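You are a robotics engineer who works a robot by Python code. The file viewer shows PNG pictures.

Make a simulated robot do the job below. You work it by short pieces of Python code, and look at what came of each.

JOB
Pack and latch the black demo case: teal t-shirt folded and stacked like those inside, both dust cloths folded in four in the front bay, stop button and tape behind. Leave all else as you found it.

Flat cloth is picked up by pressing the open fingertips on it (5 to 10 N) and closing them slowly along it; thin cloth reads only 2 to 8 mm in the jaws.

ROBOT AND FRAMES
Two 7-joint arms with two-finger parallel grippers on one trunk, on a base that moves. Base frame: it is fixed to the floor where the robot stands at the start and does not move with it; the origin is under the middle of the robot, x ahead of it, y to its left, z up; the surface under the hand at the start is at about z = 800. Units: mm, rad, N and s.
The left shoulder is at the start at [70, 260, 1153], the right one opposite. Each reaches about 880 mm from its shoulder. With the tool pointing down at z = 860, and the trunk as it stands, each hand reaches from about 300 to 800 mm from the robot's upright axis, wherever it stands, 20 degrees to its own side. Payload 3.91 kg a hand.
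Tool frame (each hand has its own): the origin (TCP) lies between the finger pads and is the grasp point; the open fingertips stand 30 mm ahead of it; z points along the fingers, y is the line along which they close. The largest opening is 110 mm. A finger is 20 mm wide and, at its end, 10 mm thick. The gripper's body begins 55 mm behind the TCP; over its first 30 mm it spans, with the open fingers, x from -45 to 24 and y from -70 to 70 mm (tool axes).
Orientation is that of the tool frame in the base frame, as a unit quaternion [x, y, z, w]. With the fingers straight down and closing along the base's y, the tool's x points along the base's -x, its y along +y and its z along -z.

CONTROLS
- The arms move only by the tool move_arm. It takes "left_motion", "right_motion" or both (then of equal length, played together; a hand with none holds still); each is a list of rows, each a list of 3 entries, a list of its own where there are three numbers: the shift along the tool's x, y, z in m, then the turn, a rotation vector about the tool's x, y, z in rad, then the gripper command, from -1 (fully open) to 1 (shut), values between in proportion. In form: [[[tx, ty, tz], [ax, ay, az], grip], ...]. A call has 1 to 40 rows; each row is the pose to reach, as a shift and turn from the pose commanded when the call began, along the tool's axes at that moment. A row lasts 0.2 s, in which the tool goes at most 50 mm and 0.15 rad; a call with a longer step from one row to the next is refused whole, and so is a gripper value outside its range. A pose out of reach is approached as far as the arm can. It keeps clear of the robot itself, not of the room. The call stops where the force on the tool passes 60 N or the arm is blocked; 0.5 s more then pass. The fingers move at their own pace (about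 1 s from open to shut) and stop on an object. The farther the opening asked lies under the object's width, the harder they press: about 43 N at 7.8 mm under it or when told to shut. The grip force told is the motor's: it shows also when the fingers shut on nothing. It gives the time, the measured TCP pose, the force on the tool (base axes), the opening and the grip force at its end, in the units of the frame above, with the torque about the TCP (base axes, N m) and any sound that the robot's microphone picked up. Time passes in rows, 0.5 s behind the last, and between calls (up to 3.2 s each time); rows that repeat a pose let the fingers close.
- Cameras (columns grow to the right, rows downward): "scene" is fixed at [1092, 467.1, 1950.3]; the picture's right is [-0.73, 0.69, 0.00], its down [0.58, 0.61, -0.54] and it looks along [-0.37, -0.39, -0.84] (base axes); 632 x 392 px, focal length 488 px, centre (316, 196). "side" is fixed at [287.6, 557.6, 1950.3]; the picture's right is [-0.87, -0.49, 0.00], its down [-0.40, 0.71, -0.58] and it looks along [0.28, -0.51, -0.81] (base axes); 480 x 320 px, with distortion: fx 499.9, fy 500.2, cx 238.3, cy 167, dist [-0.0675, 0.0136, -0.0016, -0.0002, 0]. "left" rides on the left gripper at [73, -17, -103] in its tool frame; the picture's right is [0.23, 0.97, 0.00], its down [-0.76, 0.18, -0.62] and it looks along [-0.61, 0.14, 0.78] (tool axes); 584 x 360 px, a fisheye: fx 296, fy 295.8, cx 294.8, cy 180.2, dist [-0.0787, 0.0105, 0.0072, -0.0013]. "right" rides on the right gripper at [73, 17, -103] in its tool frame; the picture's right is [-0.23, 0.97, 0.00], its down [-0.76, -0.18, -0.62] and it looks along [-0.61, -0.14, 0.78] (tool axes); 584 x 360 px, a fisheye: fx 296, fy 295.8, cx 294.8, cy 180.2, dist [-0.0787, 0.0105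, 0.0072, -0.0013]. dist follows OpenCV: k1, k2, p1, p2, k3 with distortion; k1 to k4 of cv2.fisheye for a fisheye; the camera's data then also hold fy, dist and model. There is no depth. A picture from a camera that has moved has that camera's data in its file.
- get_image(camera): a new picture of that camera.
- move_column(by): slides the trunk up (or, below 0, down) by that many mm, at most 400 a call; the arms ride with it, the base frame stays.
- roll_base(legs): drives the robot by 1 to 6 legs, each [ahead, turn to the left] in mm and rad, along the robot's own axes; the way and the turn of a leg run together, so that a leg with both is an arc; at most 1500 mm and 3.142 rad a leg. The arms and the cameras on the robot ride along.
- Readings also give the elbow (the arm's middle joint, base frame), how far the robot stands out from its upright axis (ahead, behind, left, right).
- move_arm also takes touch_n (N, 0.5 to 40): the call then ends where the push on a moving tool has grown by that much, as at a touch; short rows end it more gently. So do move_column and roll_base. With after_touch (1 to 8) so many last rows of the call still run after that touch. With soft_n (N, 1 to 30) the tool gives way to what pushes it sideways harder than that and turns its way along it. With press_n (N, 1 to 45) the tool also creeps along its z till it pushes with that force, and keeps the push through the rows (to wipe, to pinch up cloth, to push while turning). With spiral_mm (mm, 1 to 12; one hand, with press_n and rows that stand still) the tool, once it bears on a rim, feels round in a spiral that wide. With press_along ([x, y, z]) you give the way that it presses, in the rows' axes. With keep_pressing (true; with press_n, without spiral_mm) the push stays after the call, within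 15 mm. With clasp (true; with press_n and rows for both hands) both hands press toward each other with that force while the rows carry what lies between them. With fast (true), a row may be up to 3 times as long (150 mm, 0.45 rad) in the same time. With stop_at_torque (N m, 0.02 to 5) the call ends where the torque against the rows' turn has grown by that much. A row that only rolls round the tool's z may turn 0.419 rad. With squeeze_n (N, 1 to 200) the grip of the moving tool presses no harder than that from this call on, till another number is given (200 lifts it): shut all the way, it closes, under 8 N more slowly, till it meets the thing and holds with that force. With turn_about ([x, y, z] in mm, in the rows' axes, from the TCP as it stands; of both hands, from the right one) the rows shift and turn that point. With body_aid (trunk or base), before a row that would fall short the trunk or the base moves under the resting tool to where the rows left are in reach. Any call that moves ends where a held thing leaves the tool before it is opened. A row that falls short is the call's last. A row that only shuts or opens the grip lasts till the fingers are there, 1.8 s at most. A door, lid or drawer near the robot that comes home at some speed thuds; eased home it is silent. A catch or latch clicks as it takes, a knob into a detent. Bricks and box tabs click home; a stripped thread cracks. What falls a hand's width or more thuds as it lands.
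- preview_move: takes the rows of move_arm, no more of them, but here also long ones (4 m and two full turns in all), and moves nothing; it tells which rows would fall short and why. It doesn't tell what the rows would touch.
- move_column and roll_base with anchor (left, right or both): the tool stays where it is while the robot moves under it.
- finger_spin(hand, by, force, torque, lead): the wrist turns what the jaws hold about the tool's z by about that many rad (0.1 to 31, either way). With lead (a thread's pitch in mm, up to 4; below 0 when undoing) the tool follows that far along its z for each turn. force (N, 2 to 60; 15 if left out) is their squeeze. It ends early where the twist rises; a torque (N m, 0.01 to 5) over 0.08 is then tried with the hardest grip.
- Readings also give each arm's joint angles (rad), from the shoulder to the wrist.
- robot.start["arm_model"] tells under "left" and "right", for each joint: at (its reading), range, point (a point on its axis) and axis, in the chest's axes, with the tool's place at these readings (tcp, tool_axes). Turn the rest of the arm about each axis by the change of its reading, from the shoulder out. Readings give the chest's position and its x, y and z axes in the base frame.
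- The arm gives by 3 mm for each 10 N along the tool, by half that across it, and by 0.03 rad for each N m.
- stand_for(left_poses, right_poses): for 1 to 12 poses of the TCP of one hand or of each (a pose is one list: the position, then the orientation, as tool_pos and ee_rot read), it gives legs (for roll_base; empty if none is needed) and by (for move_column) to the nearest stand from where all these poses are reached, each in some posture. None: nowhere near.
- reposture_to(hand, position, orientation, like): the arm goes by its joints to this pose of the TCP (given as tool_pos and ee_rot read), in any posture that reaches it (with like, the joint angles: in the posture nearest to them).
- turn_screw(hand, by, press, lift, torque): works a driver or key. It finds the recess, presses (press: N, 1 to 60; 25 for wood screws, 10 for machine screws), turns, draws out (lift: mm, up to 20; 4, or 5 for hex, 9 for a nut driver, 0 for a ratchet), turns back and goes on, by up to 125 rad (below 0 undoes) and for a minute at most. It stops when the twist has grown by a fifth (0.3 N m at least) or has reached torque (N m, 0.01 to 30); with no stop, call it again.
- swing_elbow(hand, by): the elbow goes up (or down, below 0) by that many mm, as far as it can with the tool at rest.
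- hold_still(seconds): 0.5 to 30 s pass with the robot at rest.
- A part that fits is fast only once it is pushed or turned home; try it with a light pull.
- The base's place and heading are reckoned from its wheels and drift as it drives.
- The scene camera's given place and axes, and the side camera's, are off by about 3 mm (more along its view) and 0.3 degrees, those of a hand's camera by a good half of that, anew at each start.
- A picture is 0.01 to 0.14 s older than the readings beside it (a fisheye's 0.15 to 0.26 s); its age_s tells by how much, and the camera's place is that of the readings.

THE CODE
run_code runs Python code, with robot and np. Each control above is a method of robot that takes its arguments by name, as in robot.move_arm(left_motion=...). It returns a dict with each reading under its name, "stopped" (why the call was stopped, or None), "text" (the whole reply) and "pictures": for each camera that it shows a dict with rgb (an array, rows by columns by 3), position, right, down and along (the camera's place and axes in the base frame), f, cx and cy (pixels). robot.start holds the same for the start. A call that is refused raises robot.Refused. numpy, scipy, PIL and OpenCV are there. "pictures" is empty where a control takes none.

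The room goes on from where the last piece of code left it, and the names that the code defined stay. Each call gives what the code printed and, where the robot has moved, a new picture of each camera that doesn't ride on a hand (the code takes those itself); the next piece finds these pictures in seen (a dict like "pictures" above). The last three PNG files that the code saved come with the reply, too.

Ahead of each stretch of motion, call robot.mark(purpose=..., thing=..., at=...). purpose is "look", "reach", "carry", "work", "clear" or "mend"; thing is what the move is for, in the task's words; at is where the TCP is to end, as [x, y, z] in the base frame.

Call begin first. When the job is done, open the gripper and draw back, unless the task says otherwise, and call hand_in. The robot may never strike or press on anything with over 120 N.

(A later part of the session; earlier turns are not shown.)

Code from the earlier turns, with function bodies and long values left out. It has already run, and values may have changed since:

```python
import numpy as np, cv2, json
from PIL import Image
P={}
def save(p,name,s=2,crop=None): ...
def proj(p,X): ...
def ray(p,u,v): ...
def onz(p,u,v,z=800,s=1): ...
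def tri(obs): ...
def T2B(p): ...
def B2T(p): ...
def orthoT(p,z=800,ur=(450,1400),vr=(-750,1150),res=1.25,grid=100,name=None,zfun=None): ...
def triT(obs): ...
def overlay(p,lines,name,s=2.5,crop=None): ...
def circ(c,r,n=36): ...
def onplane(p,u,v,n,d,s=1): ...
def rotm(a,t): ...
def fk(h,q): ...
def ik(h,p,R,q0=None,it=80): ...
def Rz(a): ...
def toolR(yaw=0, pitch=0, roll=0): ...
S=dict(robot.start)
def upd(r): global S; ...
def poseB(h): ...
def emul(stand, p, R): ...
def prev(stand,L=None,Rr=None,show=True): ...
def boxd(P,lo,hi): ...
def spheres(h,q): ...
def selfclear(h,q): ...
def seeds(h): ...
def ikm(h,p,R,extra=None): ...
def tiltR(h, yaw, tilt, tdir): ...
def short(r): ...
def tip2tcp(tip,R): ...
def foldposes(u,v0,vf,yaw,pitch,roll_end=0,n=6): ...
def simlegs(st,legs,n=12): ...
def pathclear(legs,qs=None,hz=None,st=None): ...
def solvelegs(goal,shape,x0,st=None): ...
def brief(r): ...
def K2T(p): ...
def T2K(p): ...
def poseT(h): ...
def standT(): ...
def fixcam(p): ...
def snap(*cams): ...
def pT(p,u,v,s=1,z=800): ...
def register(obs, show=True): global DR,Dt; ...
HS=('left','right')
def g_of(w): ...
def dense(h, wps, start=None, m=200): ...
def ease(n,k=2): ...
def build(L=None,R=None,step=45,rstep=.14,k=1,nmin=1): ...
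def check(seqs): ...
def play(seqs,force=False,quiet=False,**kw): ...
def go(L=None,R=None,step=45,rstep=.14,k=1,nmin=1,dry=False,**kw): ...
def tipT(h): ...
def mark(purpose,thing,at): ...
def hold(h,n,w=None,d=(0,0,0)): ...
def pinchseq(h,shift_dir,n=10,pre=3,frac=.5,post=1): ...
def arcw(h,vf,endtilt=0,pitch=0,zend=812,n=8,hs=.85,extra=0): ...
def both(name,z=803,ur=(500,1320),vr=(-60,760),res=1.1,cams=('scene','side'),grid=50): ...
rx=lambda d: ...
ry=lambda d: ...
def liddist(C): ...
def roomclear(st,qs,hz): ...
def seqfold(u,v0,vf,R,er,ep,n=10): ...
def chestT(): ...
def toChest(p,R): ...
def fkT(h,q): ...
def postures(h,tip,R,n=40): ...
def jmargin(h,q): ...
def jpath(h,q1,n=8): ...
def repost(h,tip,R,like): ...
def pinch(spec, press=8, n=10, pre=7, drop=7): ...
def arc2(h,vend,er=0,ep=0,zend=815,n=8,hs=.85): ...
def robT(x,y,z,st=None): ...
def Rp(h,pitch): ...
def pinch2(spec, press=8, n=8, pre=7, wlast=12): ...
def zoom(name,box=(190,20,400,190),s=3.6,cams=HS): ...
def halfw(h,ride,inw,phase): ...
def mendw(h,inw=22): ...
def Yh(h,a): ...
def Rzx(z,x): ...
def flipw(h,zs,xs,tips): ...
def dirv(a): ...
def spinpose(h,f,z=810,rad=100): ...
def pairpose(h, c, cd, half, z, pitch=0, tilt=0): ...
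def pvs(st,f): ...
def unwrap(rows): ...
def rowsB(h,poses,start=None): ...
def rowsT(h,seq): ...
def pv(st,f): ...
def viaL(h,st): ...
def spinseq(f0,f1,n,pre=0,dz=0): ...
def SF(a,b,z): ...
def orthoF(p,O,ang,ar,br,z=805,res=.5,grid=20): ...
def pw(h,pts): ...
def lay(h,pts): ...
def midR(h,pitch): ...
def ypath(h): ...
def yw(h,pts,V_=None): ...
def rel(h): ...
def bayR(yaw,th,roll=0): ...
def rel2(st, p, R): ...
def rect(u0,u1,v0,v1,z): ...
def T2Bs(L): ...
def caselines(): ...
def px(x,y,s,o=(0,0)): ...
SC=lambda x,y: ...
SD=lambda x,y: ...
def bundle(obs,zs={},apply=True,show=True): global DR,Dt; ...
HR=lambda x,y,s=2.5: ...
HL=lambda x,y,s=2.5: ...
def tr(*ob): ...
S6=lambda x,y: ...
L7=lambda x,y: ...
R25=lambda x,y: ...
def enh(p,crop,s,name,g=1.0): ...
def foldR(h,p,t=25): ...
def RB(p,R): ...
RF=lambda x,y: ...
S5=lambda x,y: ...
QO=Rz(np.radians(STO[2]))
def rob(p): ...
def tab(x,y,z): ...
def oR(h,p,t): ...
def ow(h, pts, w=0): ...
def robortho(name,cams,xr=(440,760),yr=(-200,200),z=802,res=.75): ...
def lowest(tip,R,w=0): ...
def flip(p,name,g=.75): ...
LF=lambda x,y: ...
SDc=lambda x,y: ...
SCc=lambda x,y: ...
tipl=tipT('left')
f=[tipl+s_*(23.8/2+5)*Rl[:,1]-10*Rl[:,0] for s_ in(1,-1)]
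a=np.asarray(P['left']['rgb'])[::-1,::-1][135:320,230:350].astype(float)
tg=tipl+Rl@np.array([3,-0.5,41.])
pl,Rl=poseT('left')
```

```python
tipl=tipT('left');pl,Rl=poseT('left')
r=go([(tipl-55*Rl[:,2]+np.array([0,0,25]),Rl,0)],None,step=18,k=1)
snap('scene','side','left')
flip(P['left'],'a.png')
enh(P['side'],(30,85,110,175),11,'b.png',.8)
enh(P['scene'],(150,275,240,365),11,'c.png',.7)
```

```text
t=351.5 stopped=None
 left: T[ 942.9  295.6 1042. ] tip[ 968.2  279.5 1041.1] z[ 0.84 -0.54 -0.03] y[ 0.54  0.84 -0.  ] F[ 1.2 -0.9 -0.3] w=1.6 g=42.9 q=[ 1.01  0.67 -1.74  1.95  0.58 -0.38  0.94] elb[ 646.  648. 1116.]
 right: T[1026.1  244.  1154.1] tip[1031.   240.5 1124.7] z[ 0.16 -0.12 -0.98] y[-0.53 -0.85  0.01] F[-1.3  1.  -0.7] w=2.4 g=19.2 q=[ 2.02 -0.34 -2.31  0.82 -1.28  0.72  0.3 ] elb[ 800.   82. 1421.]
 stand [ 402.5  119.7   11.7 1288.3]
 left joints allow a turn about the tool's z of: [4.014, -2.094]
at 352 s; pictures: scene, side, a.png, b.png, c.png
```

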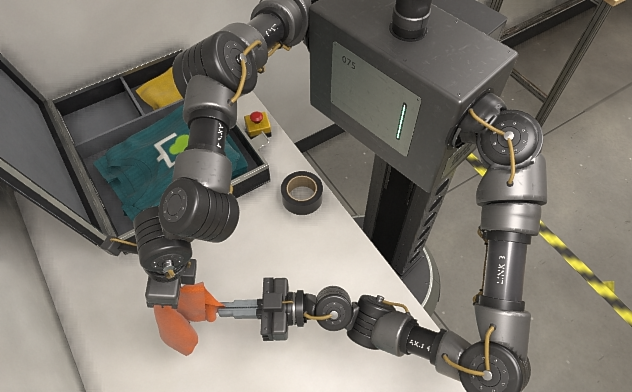

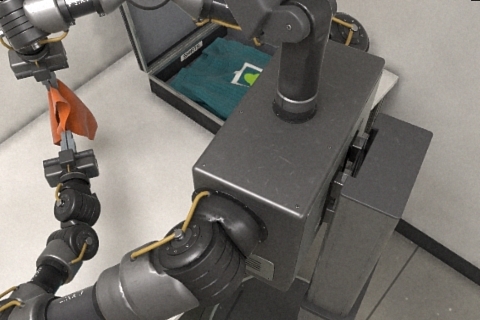

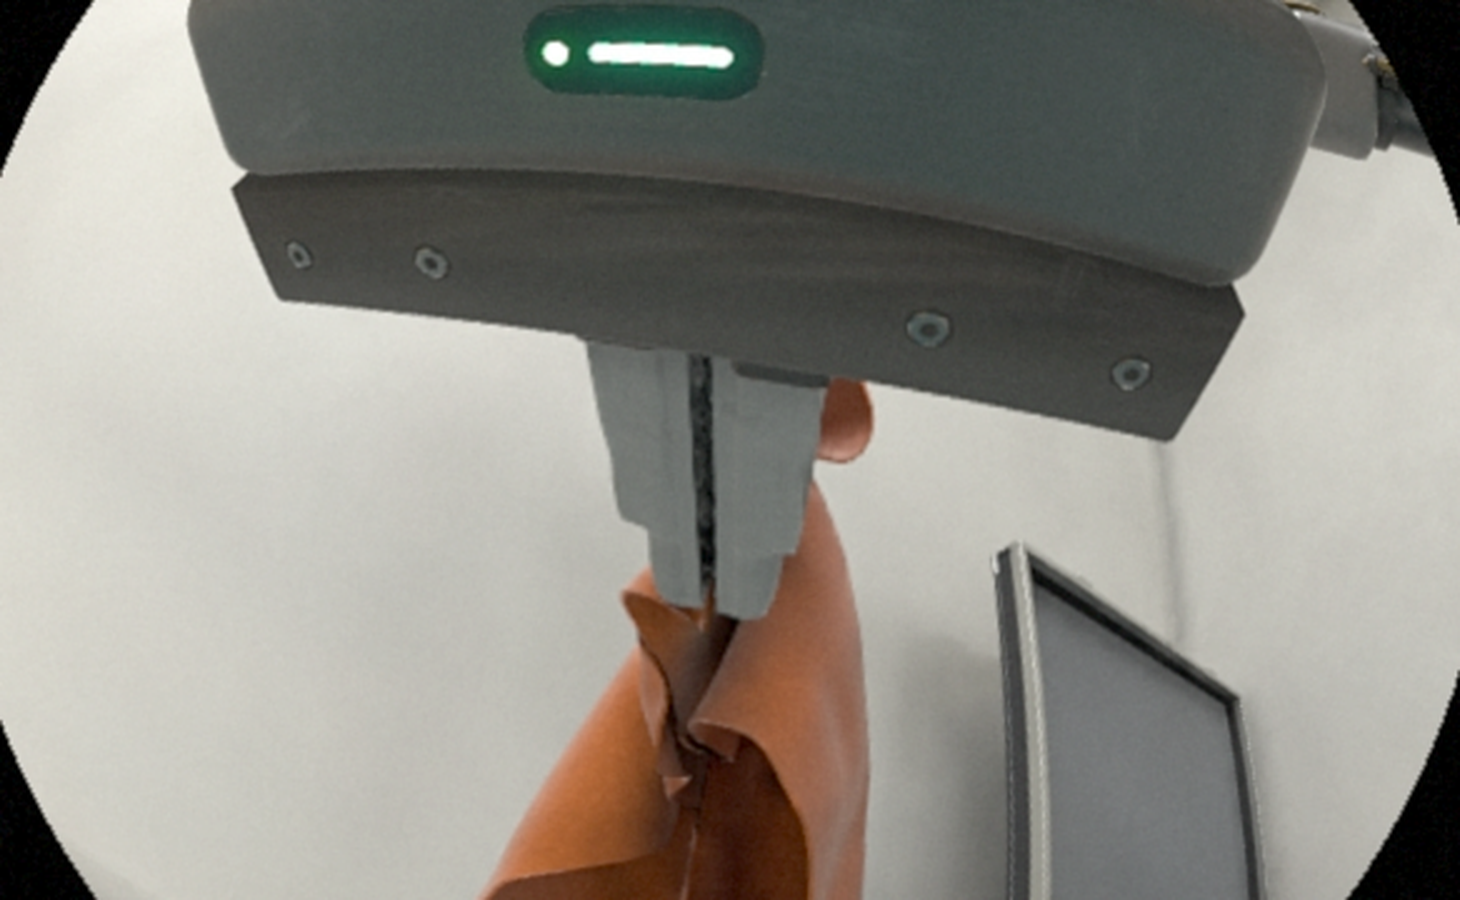

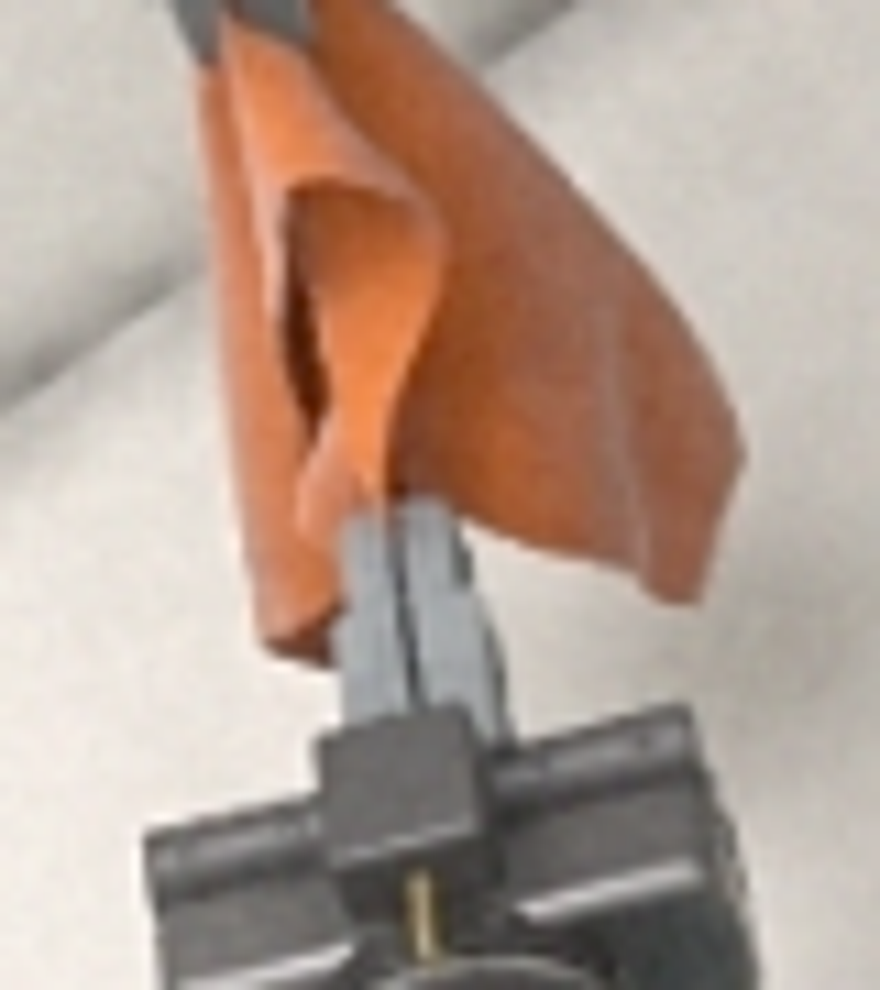

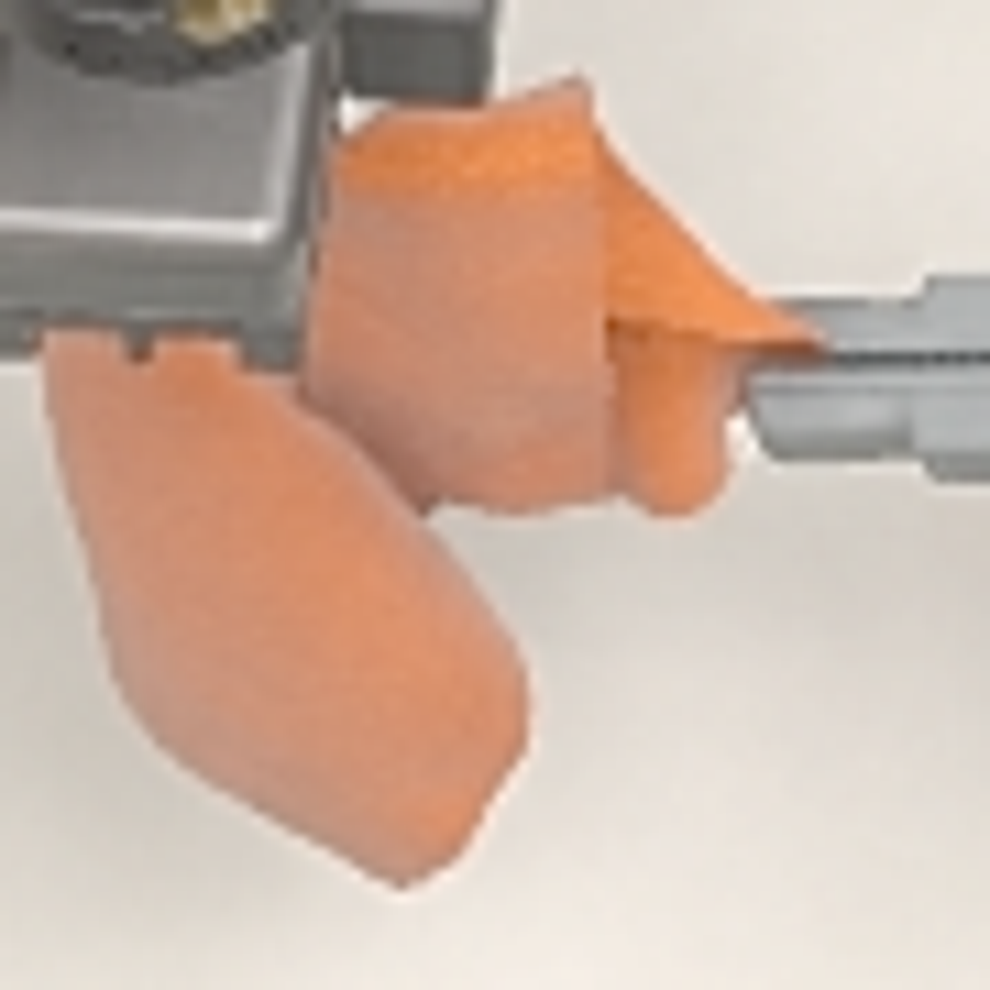

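```python
Rl=poseT('left')[1];Rr=poseT('right')[1];l0=rob(tipT('left'));print(l0)
Lw=[(tab(l0[0]+6,l0[1]-4,1180),Rl,0,150),(tab(600,55,1205),QO@toolR(-52,78),0,90),(tab(612,80,1255),QO@ry(22)@toolR(-95,45),0,200),(tab(640,78,1290),QO@ry(50)@toolR(-150,12),0,260),(tab(663,60,1305),QO@ry(72)@toolR(-180),0,200)]
Rw=[(tab(640,-10,1258),QO@Rz(np.radians(-47))@ry(16)@toolR(183),0,150),(tab(643,-16,1280),QO@Rz(np.radians(-47))@ry(17)@toolR(183),42,90),(tab(635,-140,1275),QO@ry(18)@toolR(120,18),42,200),(tab(560,-200,1170),QO@toolR(78,45),40,260),(tab(510,-62,1062),QO@toolR(45,78),38,200)]
s=go(Lw,Rw,step=40,k=1,dry=True)
ql=np.array(S['left_joint angles']);qr=np.array(S['right_joint angles']);dm=[]
for a,b in zip(s['left'],s['right']):
    ql,_=ik('left',*toChest(a[0],a[1]),ql);qr,_=ik('right',*toChest(b[0],b[1]),qr)
    Ca,ra=spheres('left',ql);Cb,rb=spheres('right',qr)
    dm.append((round((np.linalg.norm(Ca[:,None]-Cb[None],axis=2)-ra[:,None]-rb[None]).min()),round(roomclear(standT(),{'left':ql,'right':qr},standT()[3])['lid'])))
print(dm)
```

```text
[ 586.33667543   41.9129624  1041.11886533]
34 right hand would fall short: row 2, 3, 4, 5, 6, 7, 8, 9, 10, 11 (row 2: the arm would meet the robot's body; short by 16.0 mm and 0.0 rad; another posture of the arm reaches the last pose; with body_aid the robot looks for a place from which the rows are in reach)
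[(98, 266), (95, 268), (93, 270), (91, 273), (89, 277), (88, 281), (87, 283), (90, 284), (92, 284), (93, 277), (100, 259), (115, 233), (134, 204), (156, 174), (177, 147), (194, 125), (205, 109), (214, 97), (223, 90), (232, 89), (241, 95), (250, 104), (258, 99), (265, 96), (268, 96), (267, 98), (268, 107), (265, 121), (258, 136), (249, 154), (241, 174), (232, 196), (227, 221), (225, 235)]
at 352 s; pictures: scene, side
```

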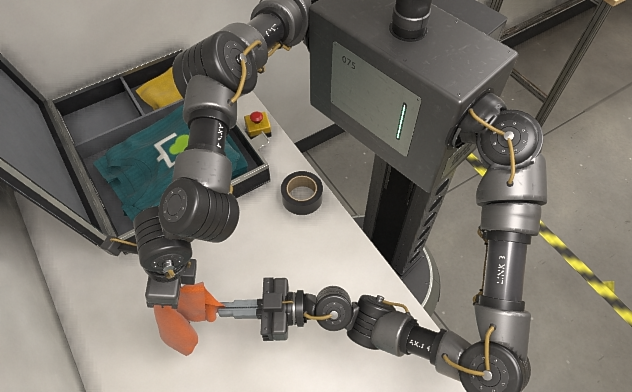

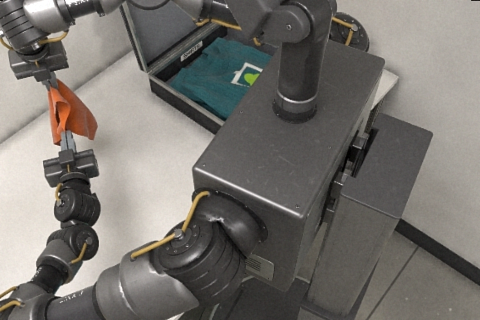

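```python
for dy,dx,pp in [(-50,-20,16),(-70,-30,10),(-90,-30,16)]:
    Lw=[(tab(l0[0]+6+dx,l0[1]-4+dy,1180),Rl,0,150),(tab(600+dx,55+dy,1205),QO@toolR(-52,78),0,90),(tab(612,60+dy/2,1255),QO@ry(22)@toolR(-95,45),0,200),(tab(640,70,1290),QO@ry(50)@toolR(-150,12),0,260),(tab(663,60,1305),QO@ry(72)@toolR(-180),0,200)]
    Rw=[(tab(640+dx,-10+dy,1258),QO@Rz(np.radians(-47))@ry(pp)@toolR(183),0,150),(tab(643+dx,-16+dy,1280),QO@Rz(np.radians(-47))@ry(pp)@toolR(183),42,90),(tab(610,-130+dy/2,1270),QO@ry(18)@toolR(120,18),42,200),(tab(545,-185,1170),QO@toolR(78,45),40,260),(tab(510,-62,1062),QO@toolR(45,78),38,200)]
    s=go(Lw,Rw,step=40,k=1,dry=True)
```

```text
34 every row is in reach
34 every row is in reach
37 every row is in reach
at 352 s; pictures: scene, side
```

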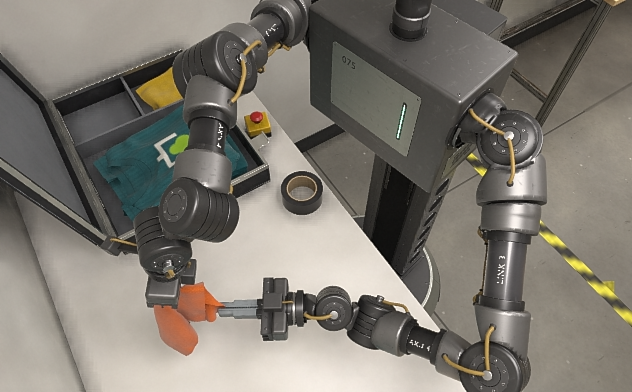

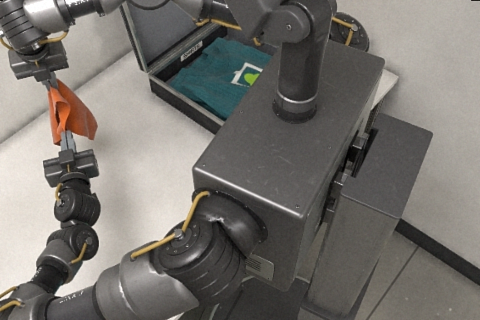

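```python
def clear2(s):
    qs={h:np.array(S[h+'_joint angles']) for h in HS};n=len(next(iter(s.values())));out={'arms':1e4,'lid':1e4,'wallR':1e4,'wallB':1e4,'ik':0}
    for i in range(n):
        for h in s:
            qs[h],e=ik(h,*toChest(s[h][i][0],s[h][i][1]),qs[h]);out['ik']=max(out['ik'],e)
        Ca,ra=spheres('left',qs['left']);Cb,rb=spheres('right',qs['right'])
        out['arms']=min(out['arms'],(np.linalg.norm(Ca[:,None]-Cb[None],axis=2)-ra[:,None]-rb[None]).min())
        c=roomclear(standT(),qs,standT()[3])
        for k in('lid','wallR','wallB'):
            if k in c:out[k]=min(out[k],c[k])
    return {k:round(v) for k,v in out.items()}
dy,dx,pp=-50,-20,16
Lw=[(tab(l0[0]+6+dx,l0[1]-4+dy,1180),Rl,0,150),(tab(600+dx,55+dy,1205),QO@toolR(-52,78),0,90),(tab(612,60+dy/2,1255),QO@ry(22)@toolR(-95,45),0,200),(tab(640,70,1290),QO@ry(50)@toolR(-150,12),0,260),(tab(663,60,1305),QO@ry(72)@toolR(-180),0,200)]
Rw=[(tab(640+dx,-10+dy,1258),QO@Rz(np.radians(-47))@ry(pp)@toolR(183),0,150),(tab(643+dx,-16+dy,1280),QO@Rz(np.radians(-47))@ry(pp)@toolR(183),42,90),(tab(605,-130+dy/2,1270),QO@ry(18)@toolR(120,18),42,200),(tab(535,-175,1170),QO@toolR(78,45),40,260),(tab(510,-62,1062),QO@toolR(45,78),38,200)]
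s=build(Lw,Rw,step=40);c=clear2(s);print(c)
assert c['lid']>60 and c['arms']>40
r=play(s)
snap('scene','side','left','right')
flip(P['right'],'a.png')
enh(P['scene'],(100,200,270,392),5,'b.png',.8)
save(P['left'],'c.png',2)
```

```text
{'arms': 89, 'lid': 111, 'wallR': 201, 'wallB': 204, 'ik': 0}
t=359.9 stopped=None
 left: T[1010.8  306.3 1314.6] tip[1038.7  312.1 1305.2] z[ 0.93  0.19 -0.31] y[ 0.2  -0.98  0.  ] F[ 0.1  0.2 -0.7] w=1.6 g=43.2 q=[ 2.43 -0.02 -2.22  1.9  -1.07 -0.58  0.34] elb[ 684.  405. 1561.]
 right: T[ 898.4  137.3 1066.9] tip[ 914.6  161.8 1060.7] z[ 0.54  0.81 -0.21] y[-0.83  0.55 -0.  ] F[ 0.6  1.3 -1.8] w=38.6 g=0.1 q=[ 0.97  0.82 -1.62  2.3   0.35 -0.67  0.92] elb[ 773. -332. 1127.]
 stand [ 402.2  119.    11.7 1288. ]
 left joints allow a turn about the tool's z of: [3.491, -2.793]
 right joints allow a turn about the tool's z of: [2.094, -3.84]
at 362 s; pictures: scene, side, a.png, b.png, c.png
```

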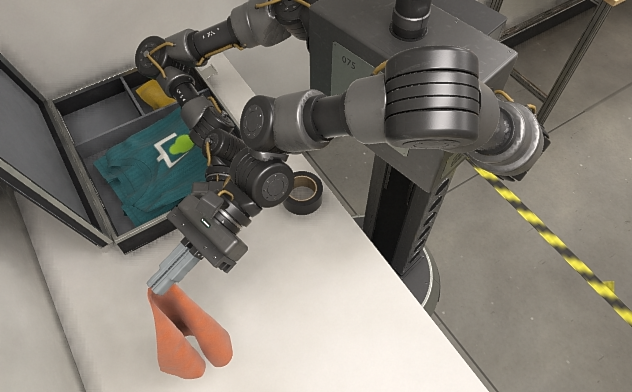

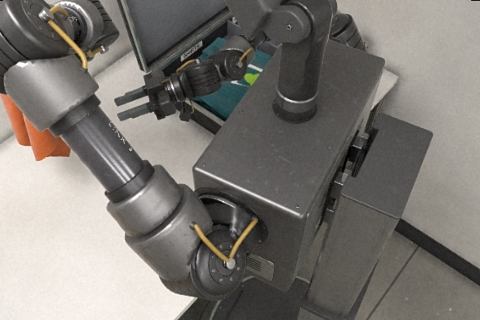

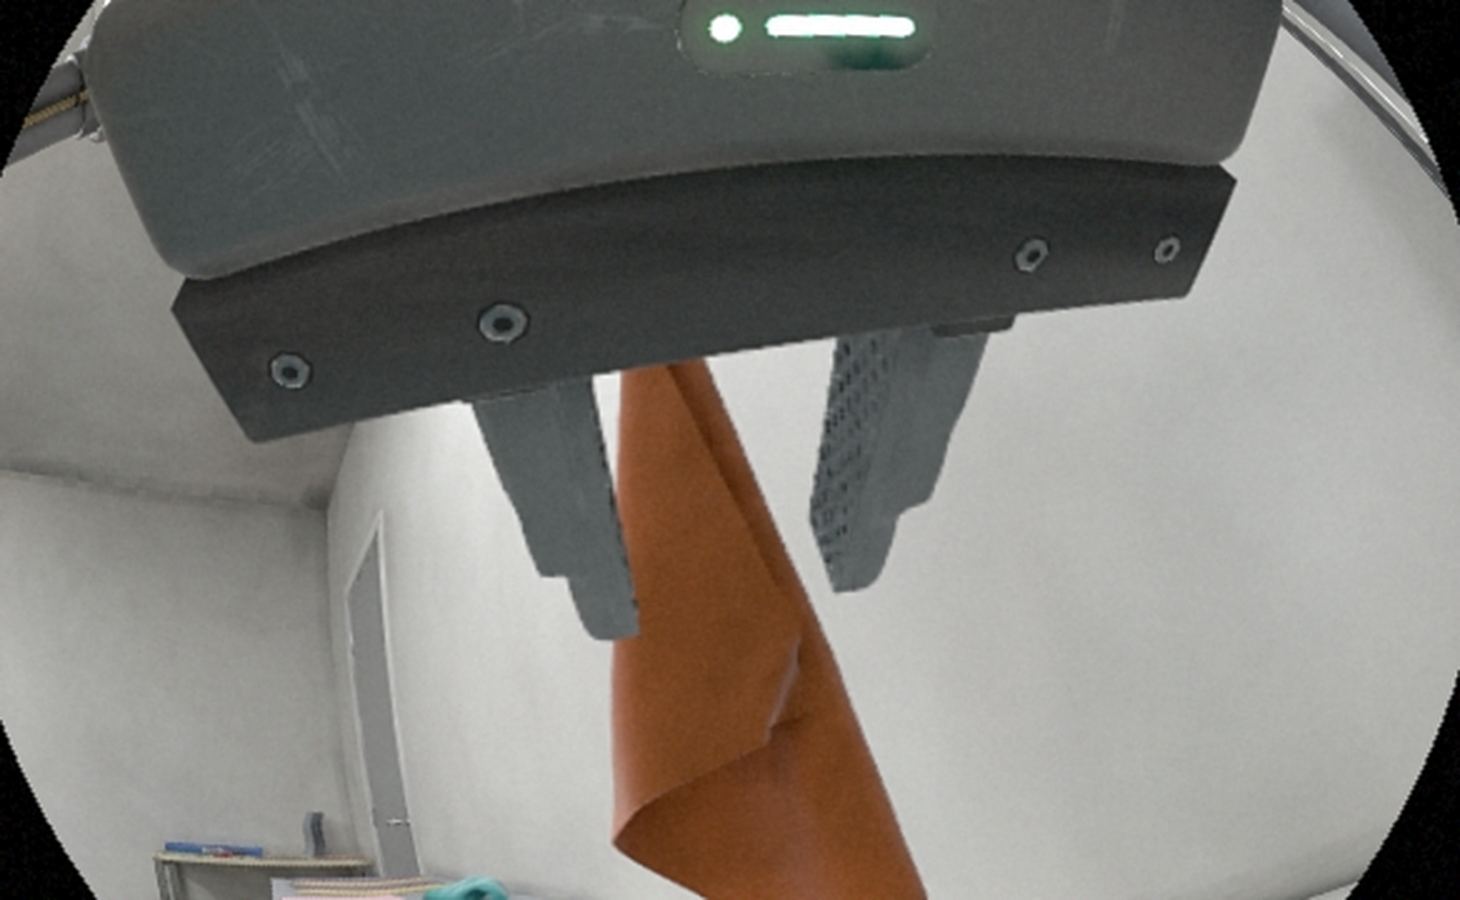

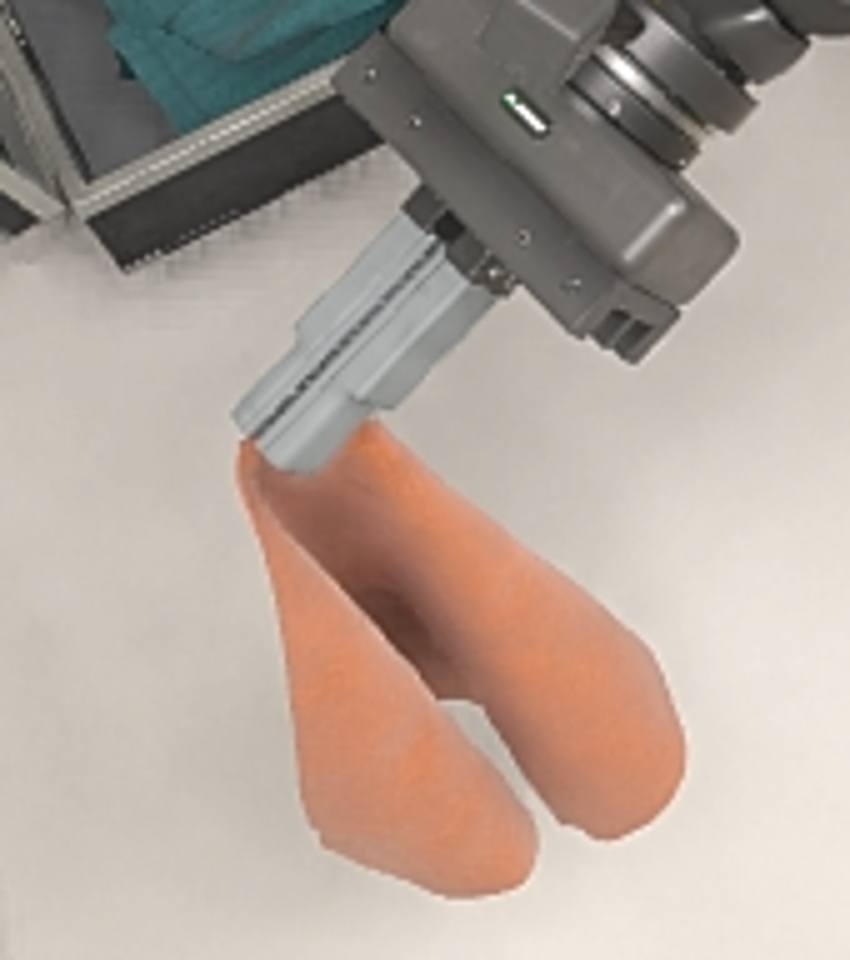

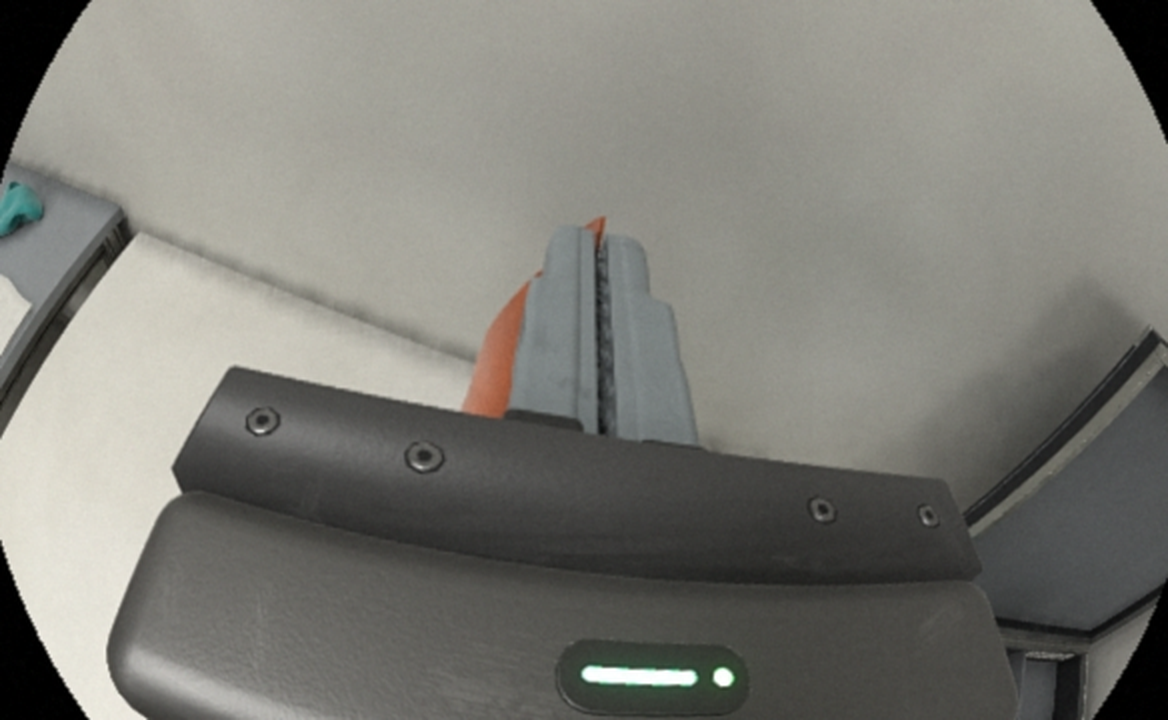

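```python
PR1=P['right'];PL1=poseT('left');enh(P['right'],(230,20,370,200),6,'c.png',.7)
Lw=[(tab(650,62,1312),QO@Rz(np.radians(-78))@ry(72)@toolR(-180),0)]
s=build(Lw,None,step=30,rstep=.11,k=2);print(check(s),clear2(s))
r=play(s)
snap('scene','side','left','right')
flip(P['right'],'a.png')
Image.fromarray(np.hstack([cv2.resize(np.ascontiguousarray(P['side']['rgb'][40:200,0:130]),(780,960),interpolation=cv2.INTER_CUBIC),cv2.resize(np.ascontiguousarray(P['scene']['rgb'][232:392,110:240]),(780,960),interpolation=cv2.INTER_CUBIC)]).astype(np.uint8)).save('b.png')
```

```text
every row is in reach {'arms': 228, 'lid': 235, 'wallR': 258, 'wallB': 235, 'ik': 0}
t=368.5 stopped=None
 left: T[1015.3  338.9 1321.2] tip[1026.9  312.9 1311.9] z[ 0.39 -0.87 -0.31] y[-0.91 -0.41 -0.  ] F[ 0.7 -0.8 -0.8] w=1.6 g=43.2 q=[ 2.05  0.62 -2.09  1.52  0.08  0.59 -1.31] elb[ 680.  639. 1422.]
 right: T[ 898.8  137.7 1067.2] tip[ 915.1  162.2 1061. ] z[ 0.54  0.81 -0.21] y[-0.83  0.55 -0.  ] F[ 0.1  1.3 -1.5] w=38.6 g=0.1 q=[ 0.97  0.82 -1.62  2.3   0.35 -0.67  0.92] elb[ 773. -332. 1127.]
 stand [ 402.8  119.2   11.7 1288.2]
 left joints allow a turn about the tool's z of: [1.92, -4.887]
at 371 s; pictures: scene, side, c.png, a.png, b.png
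```

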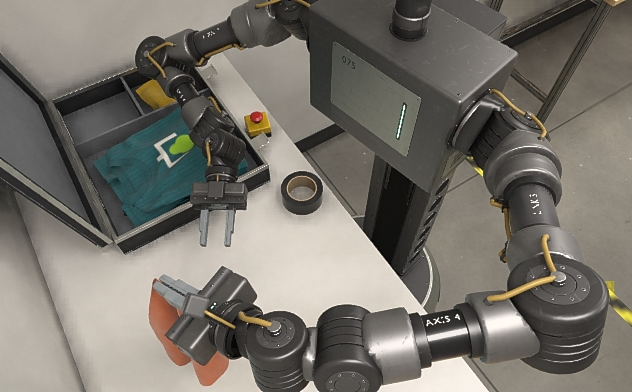

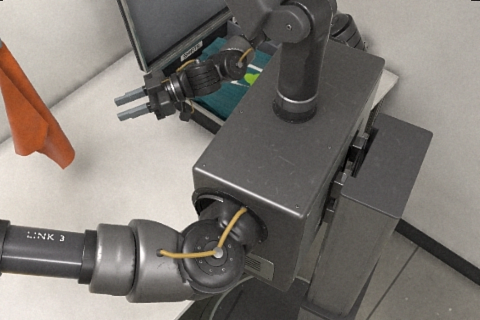

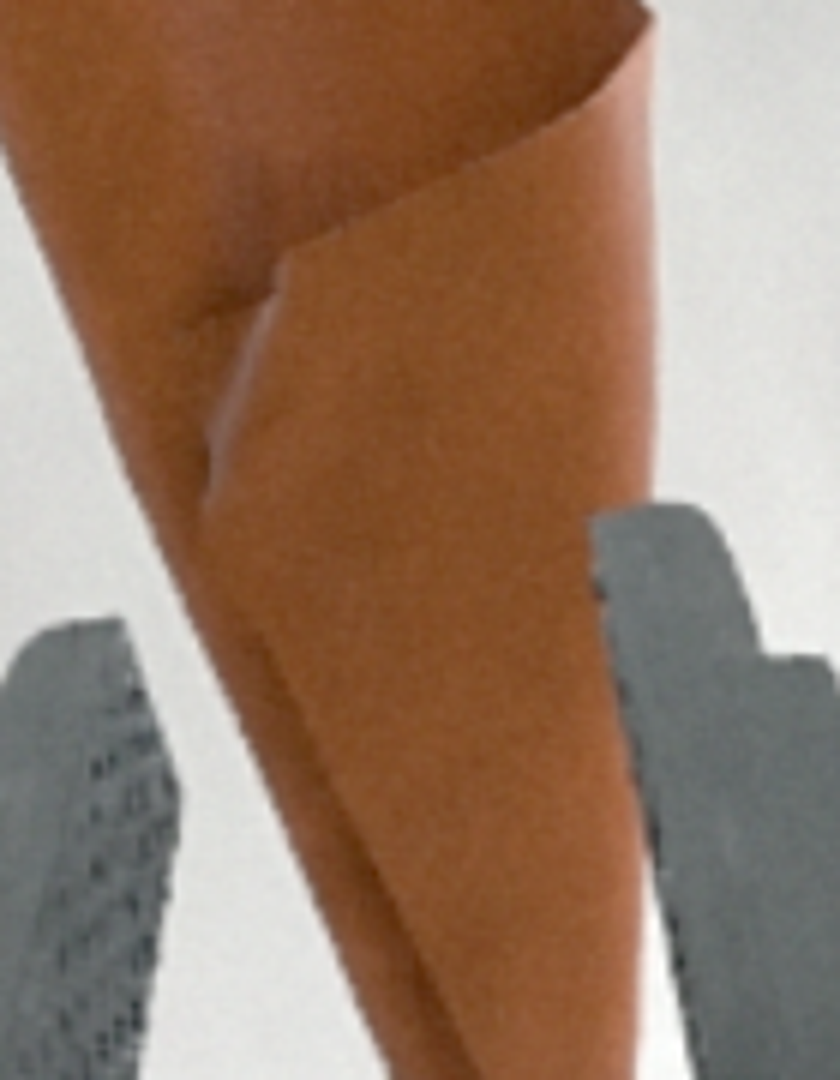

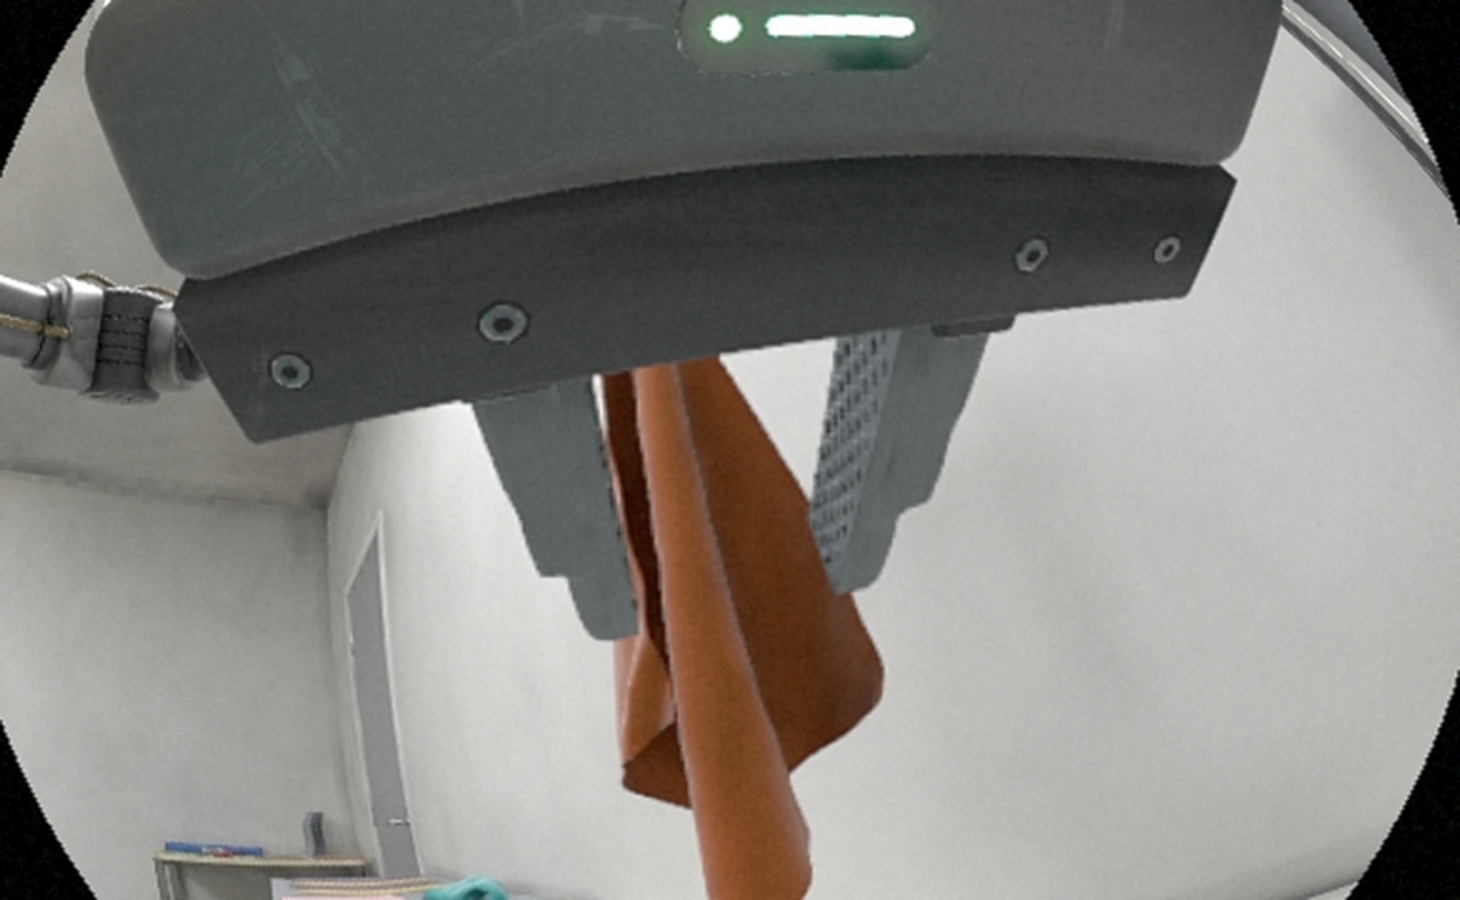

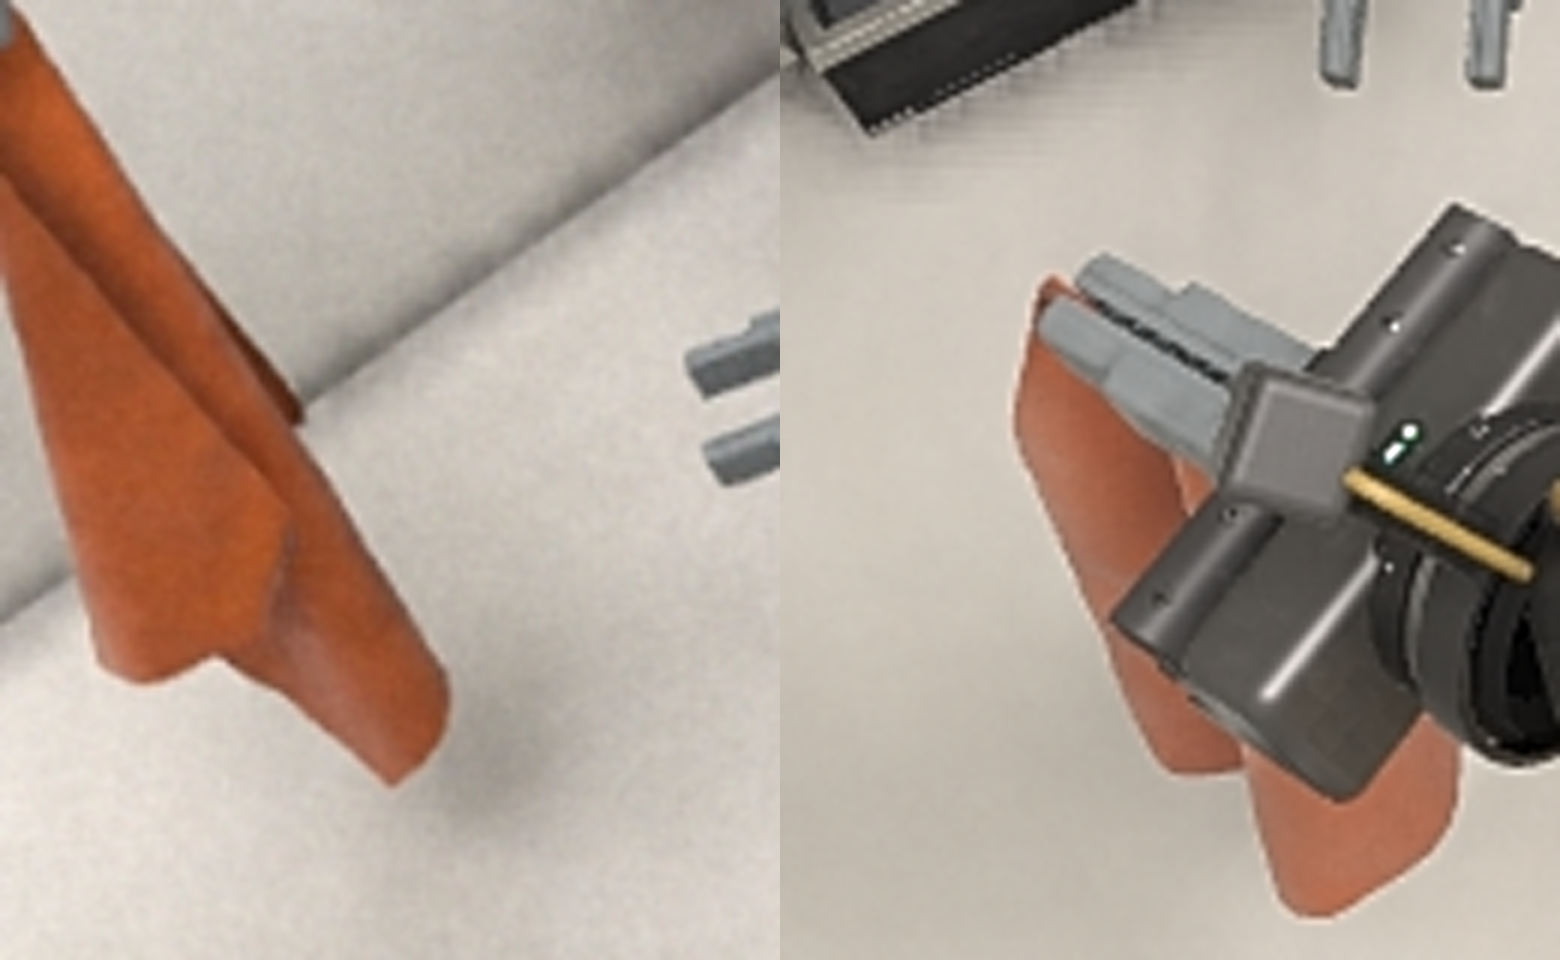

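```python
RF=lambda x,y:(P['right'],px(1459-x,899-y,2.5))
SDc=lambda x,y:(P['side'],px(x,y,6,(0,40)));SCc=lambda x,y:(P['scene'],px(x-780,y,6,(110,232)))
g=tipT('left')
for nm,ob in {'K2':[RF(883,688),SDc(303,420)],'K2sc':[RF(883,688),SCc(1017,425)],'c1a':[RF(665,660),SDc(292,520)],'c1b':[RF(622,768),SDc(140,684)],'flB':[RF(790,772),SCc(1190,772)]}.items():
    X,e=tr(*ob);print(nm,rob(X).round(),e,round(np.linalg.norm(X-g)))
print(rob(g))
a=np.asarray(P['right']['rgb'])[::-1,::-1][190:340,240:380].astype(float)
Image.fromarray((255*(a/255)**.6).astype(np.uint8)).resize((980,1050),Image.BICUBIC).save('a.png')
enh(P['side'],(0,60,80,150),12,'b.png',.6)
```

```text
K2 [ 680.    3. 1038.] [3.9, 3.9] 282
K2sc [ 665.  -33. 1048.] [23.8, 23.8] 281
c1a [ 619.   66. 1072.] [3.0, 3.0] 242
c1b [ 648.  140. 1033.] [1.5, 1.5] 289
flB [ 697.   65. 1016.] [6.1, 6.1] 300
[ 650.5326896    62.64564512 1311.88669691]
at 371 s; pictures: a.png, b.png
```

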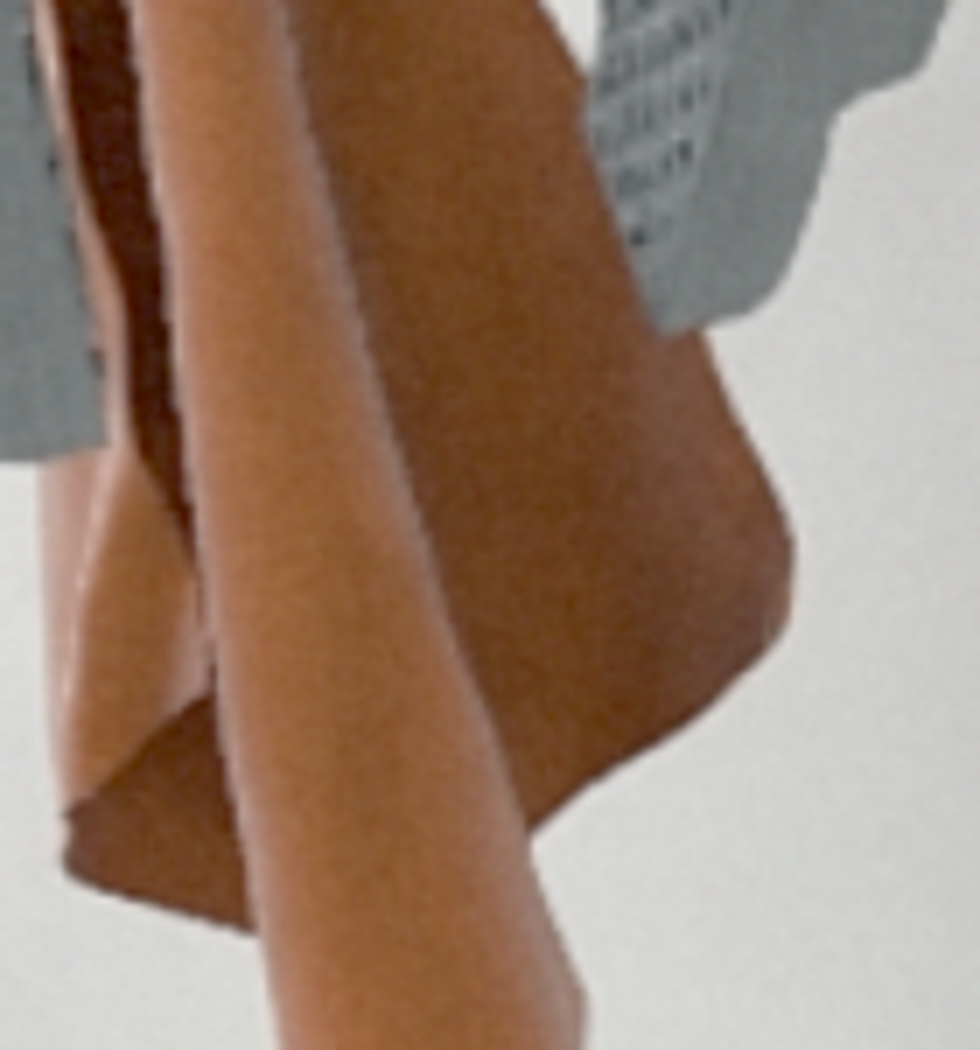

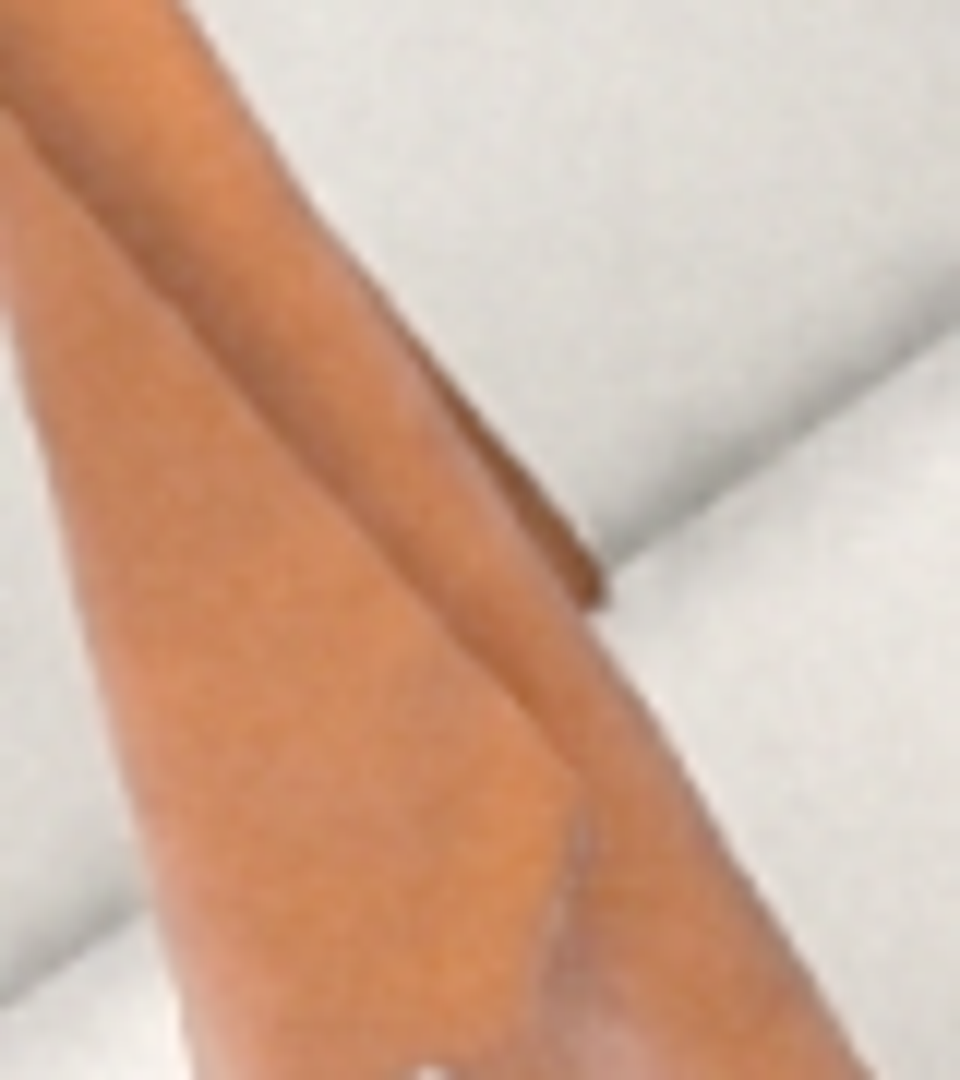

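```python
Lw=[(tab(612,85,1312),QO@Rz(np.radians(-95))@ry(72)@toolR(-180),0)]
Rw=[(tab(583,-58,1055),QO@toolR(66,84),38)]
s=build(Lw,Rw,step=20,rstep=.07,k=2);print(check(s),clear2(s))
r=play(s)
snap('scene','side','left','right')
flip(P['right'],'a.png',.6)
Image.fromarray(np.hstack([cv2.resize(np.ascontiguousarray(P['side']['rgb'][40:200,0:130]),(780,960),interpolation=cv2.INTER_CUBIC),cv2.resize(np.ascontiguousarray(P['scene']['rgb'][232:392,130:260]),(780,960),interpolation=cv2.INTER_CUBIC)]).astype(np.uint8)).save('b.png')
```

```text
every row is in reach {'arms': 282, 'lid': 143, 'wallR': 254, 'wallB': 235, 'ik': 0}
t=373.9 stopped=None
 left: T[ 981.4  355.3 1321.3] tip[ 984.8  327.  1312.1] z[ 0.11 -0.94 -0.31] y[-0.99 -0.12 -0.  ] F[ 1.1 -1.  -1.1] w=1.6 g=43.2 q=[ 1.99  0.63 -2.06  1.39  0.16  0.98 -1.37] elb[ 685.  642. 1406.]
 right: T[ 978.5  151.8 1059. ] tip[ 984.9  180.9 1055.9] z[ 0.21  0.97 -0.1 ] y[-0.98  0.21 -0.  ] F[ 0.9  1.1 -2. ] w=38.6 g=0.0 q=[ 1.12  0.79 -1.61  1.83  0.12  0.11  1.15] elb[ 799. -320. 1161.]
 stand [ 402.6  119.2   11.7 1288.2]
 left joints allow a turn about the tool's z of: [2.094, -5.236]
 right joints allow a turn about the tool's z of: [1.92, -4.363]
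at 376 s; pictures: scene, side, a.png, b.png
```

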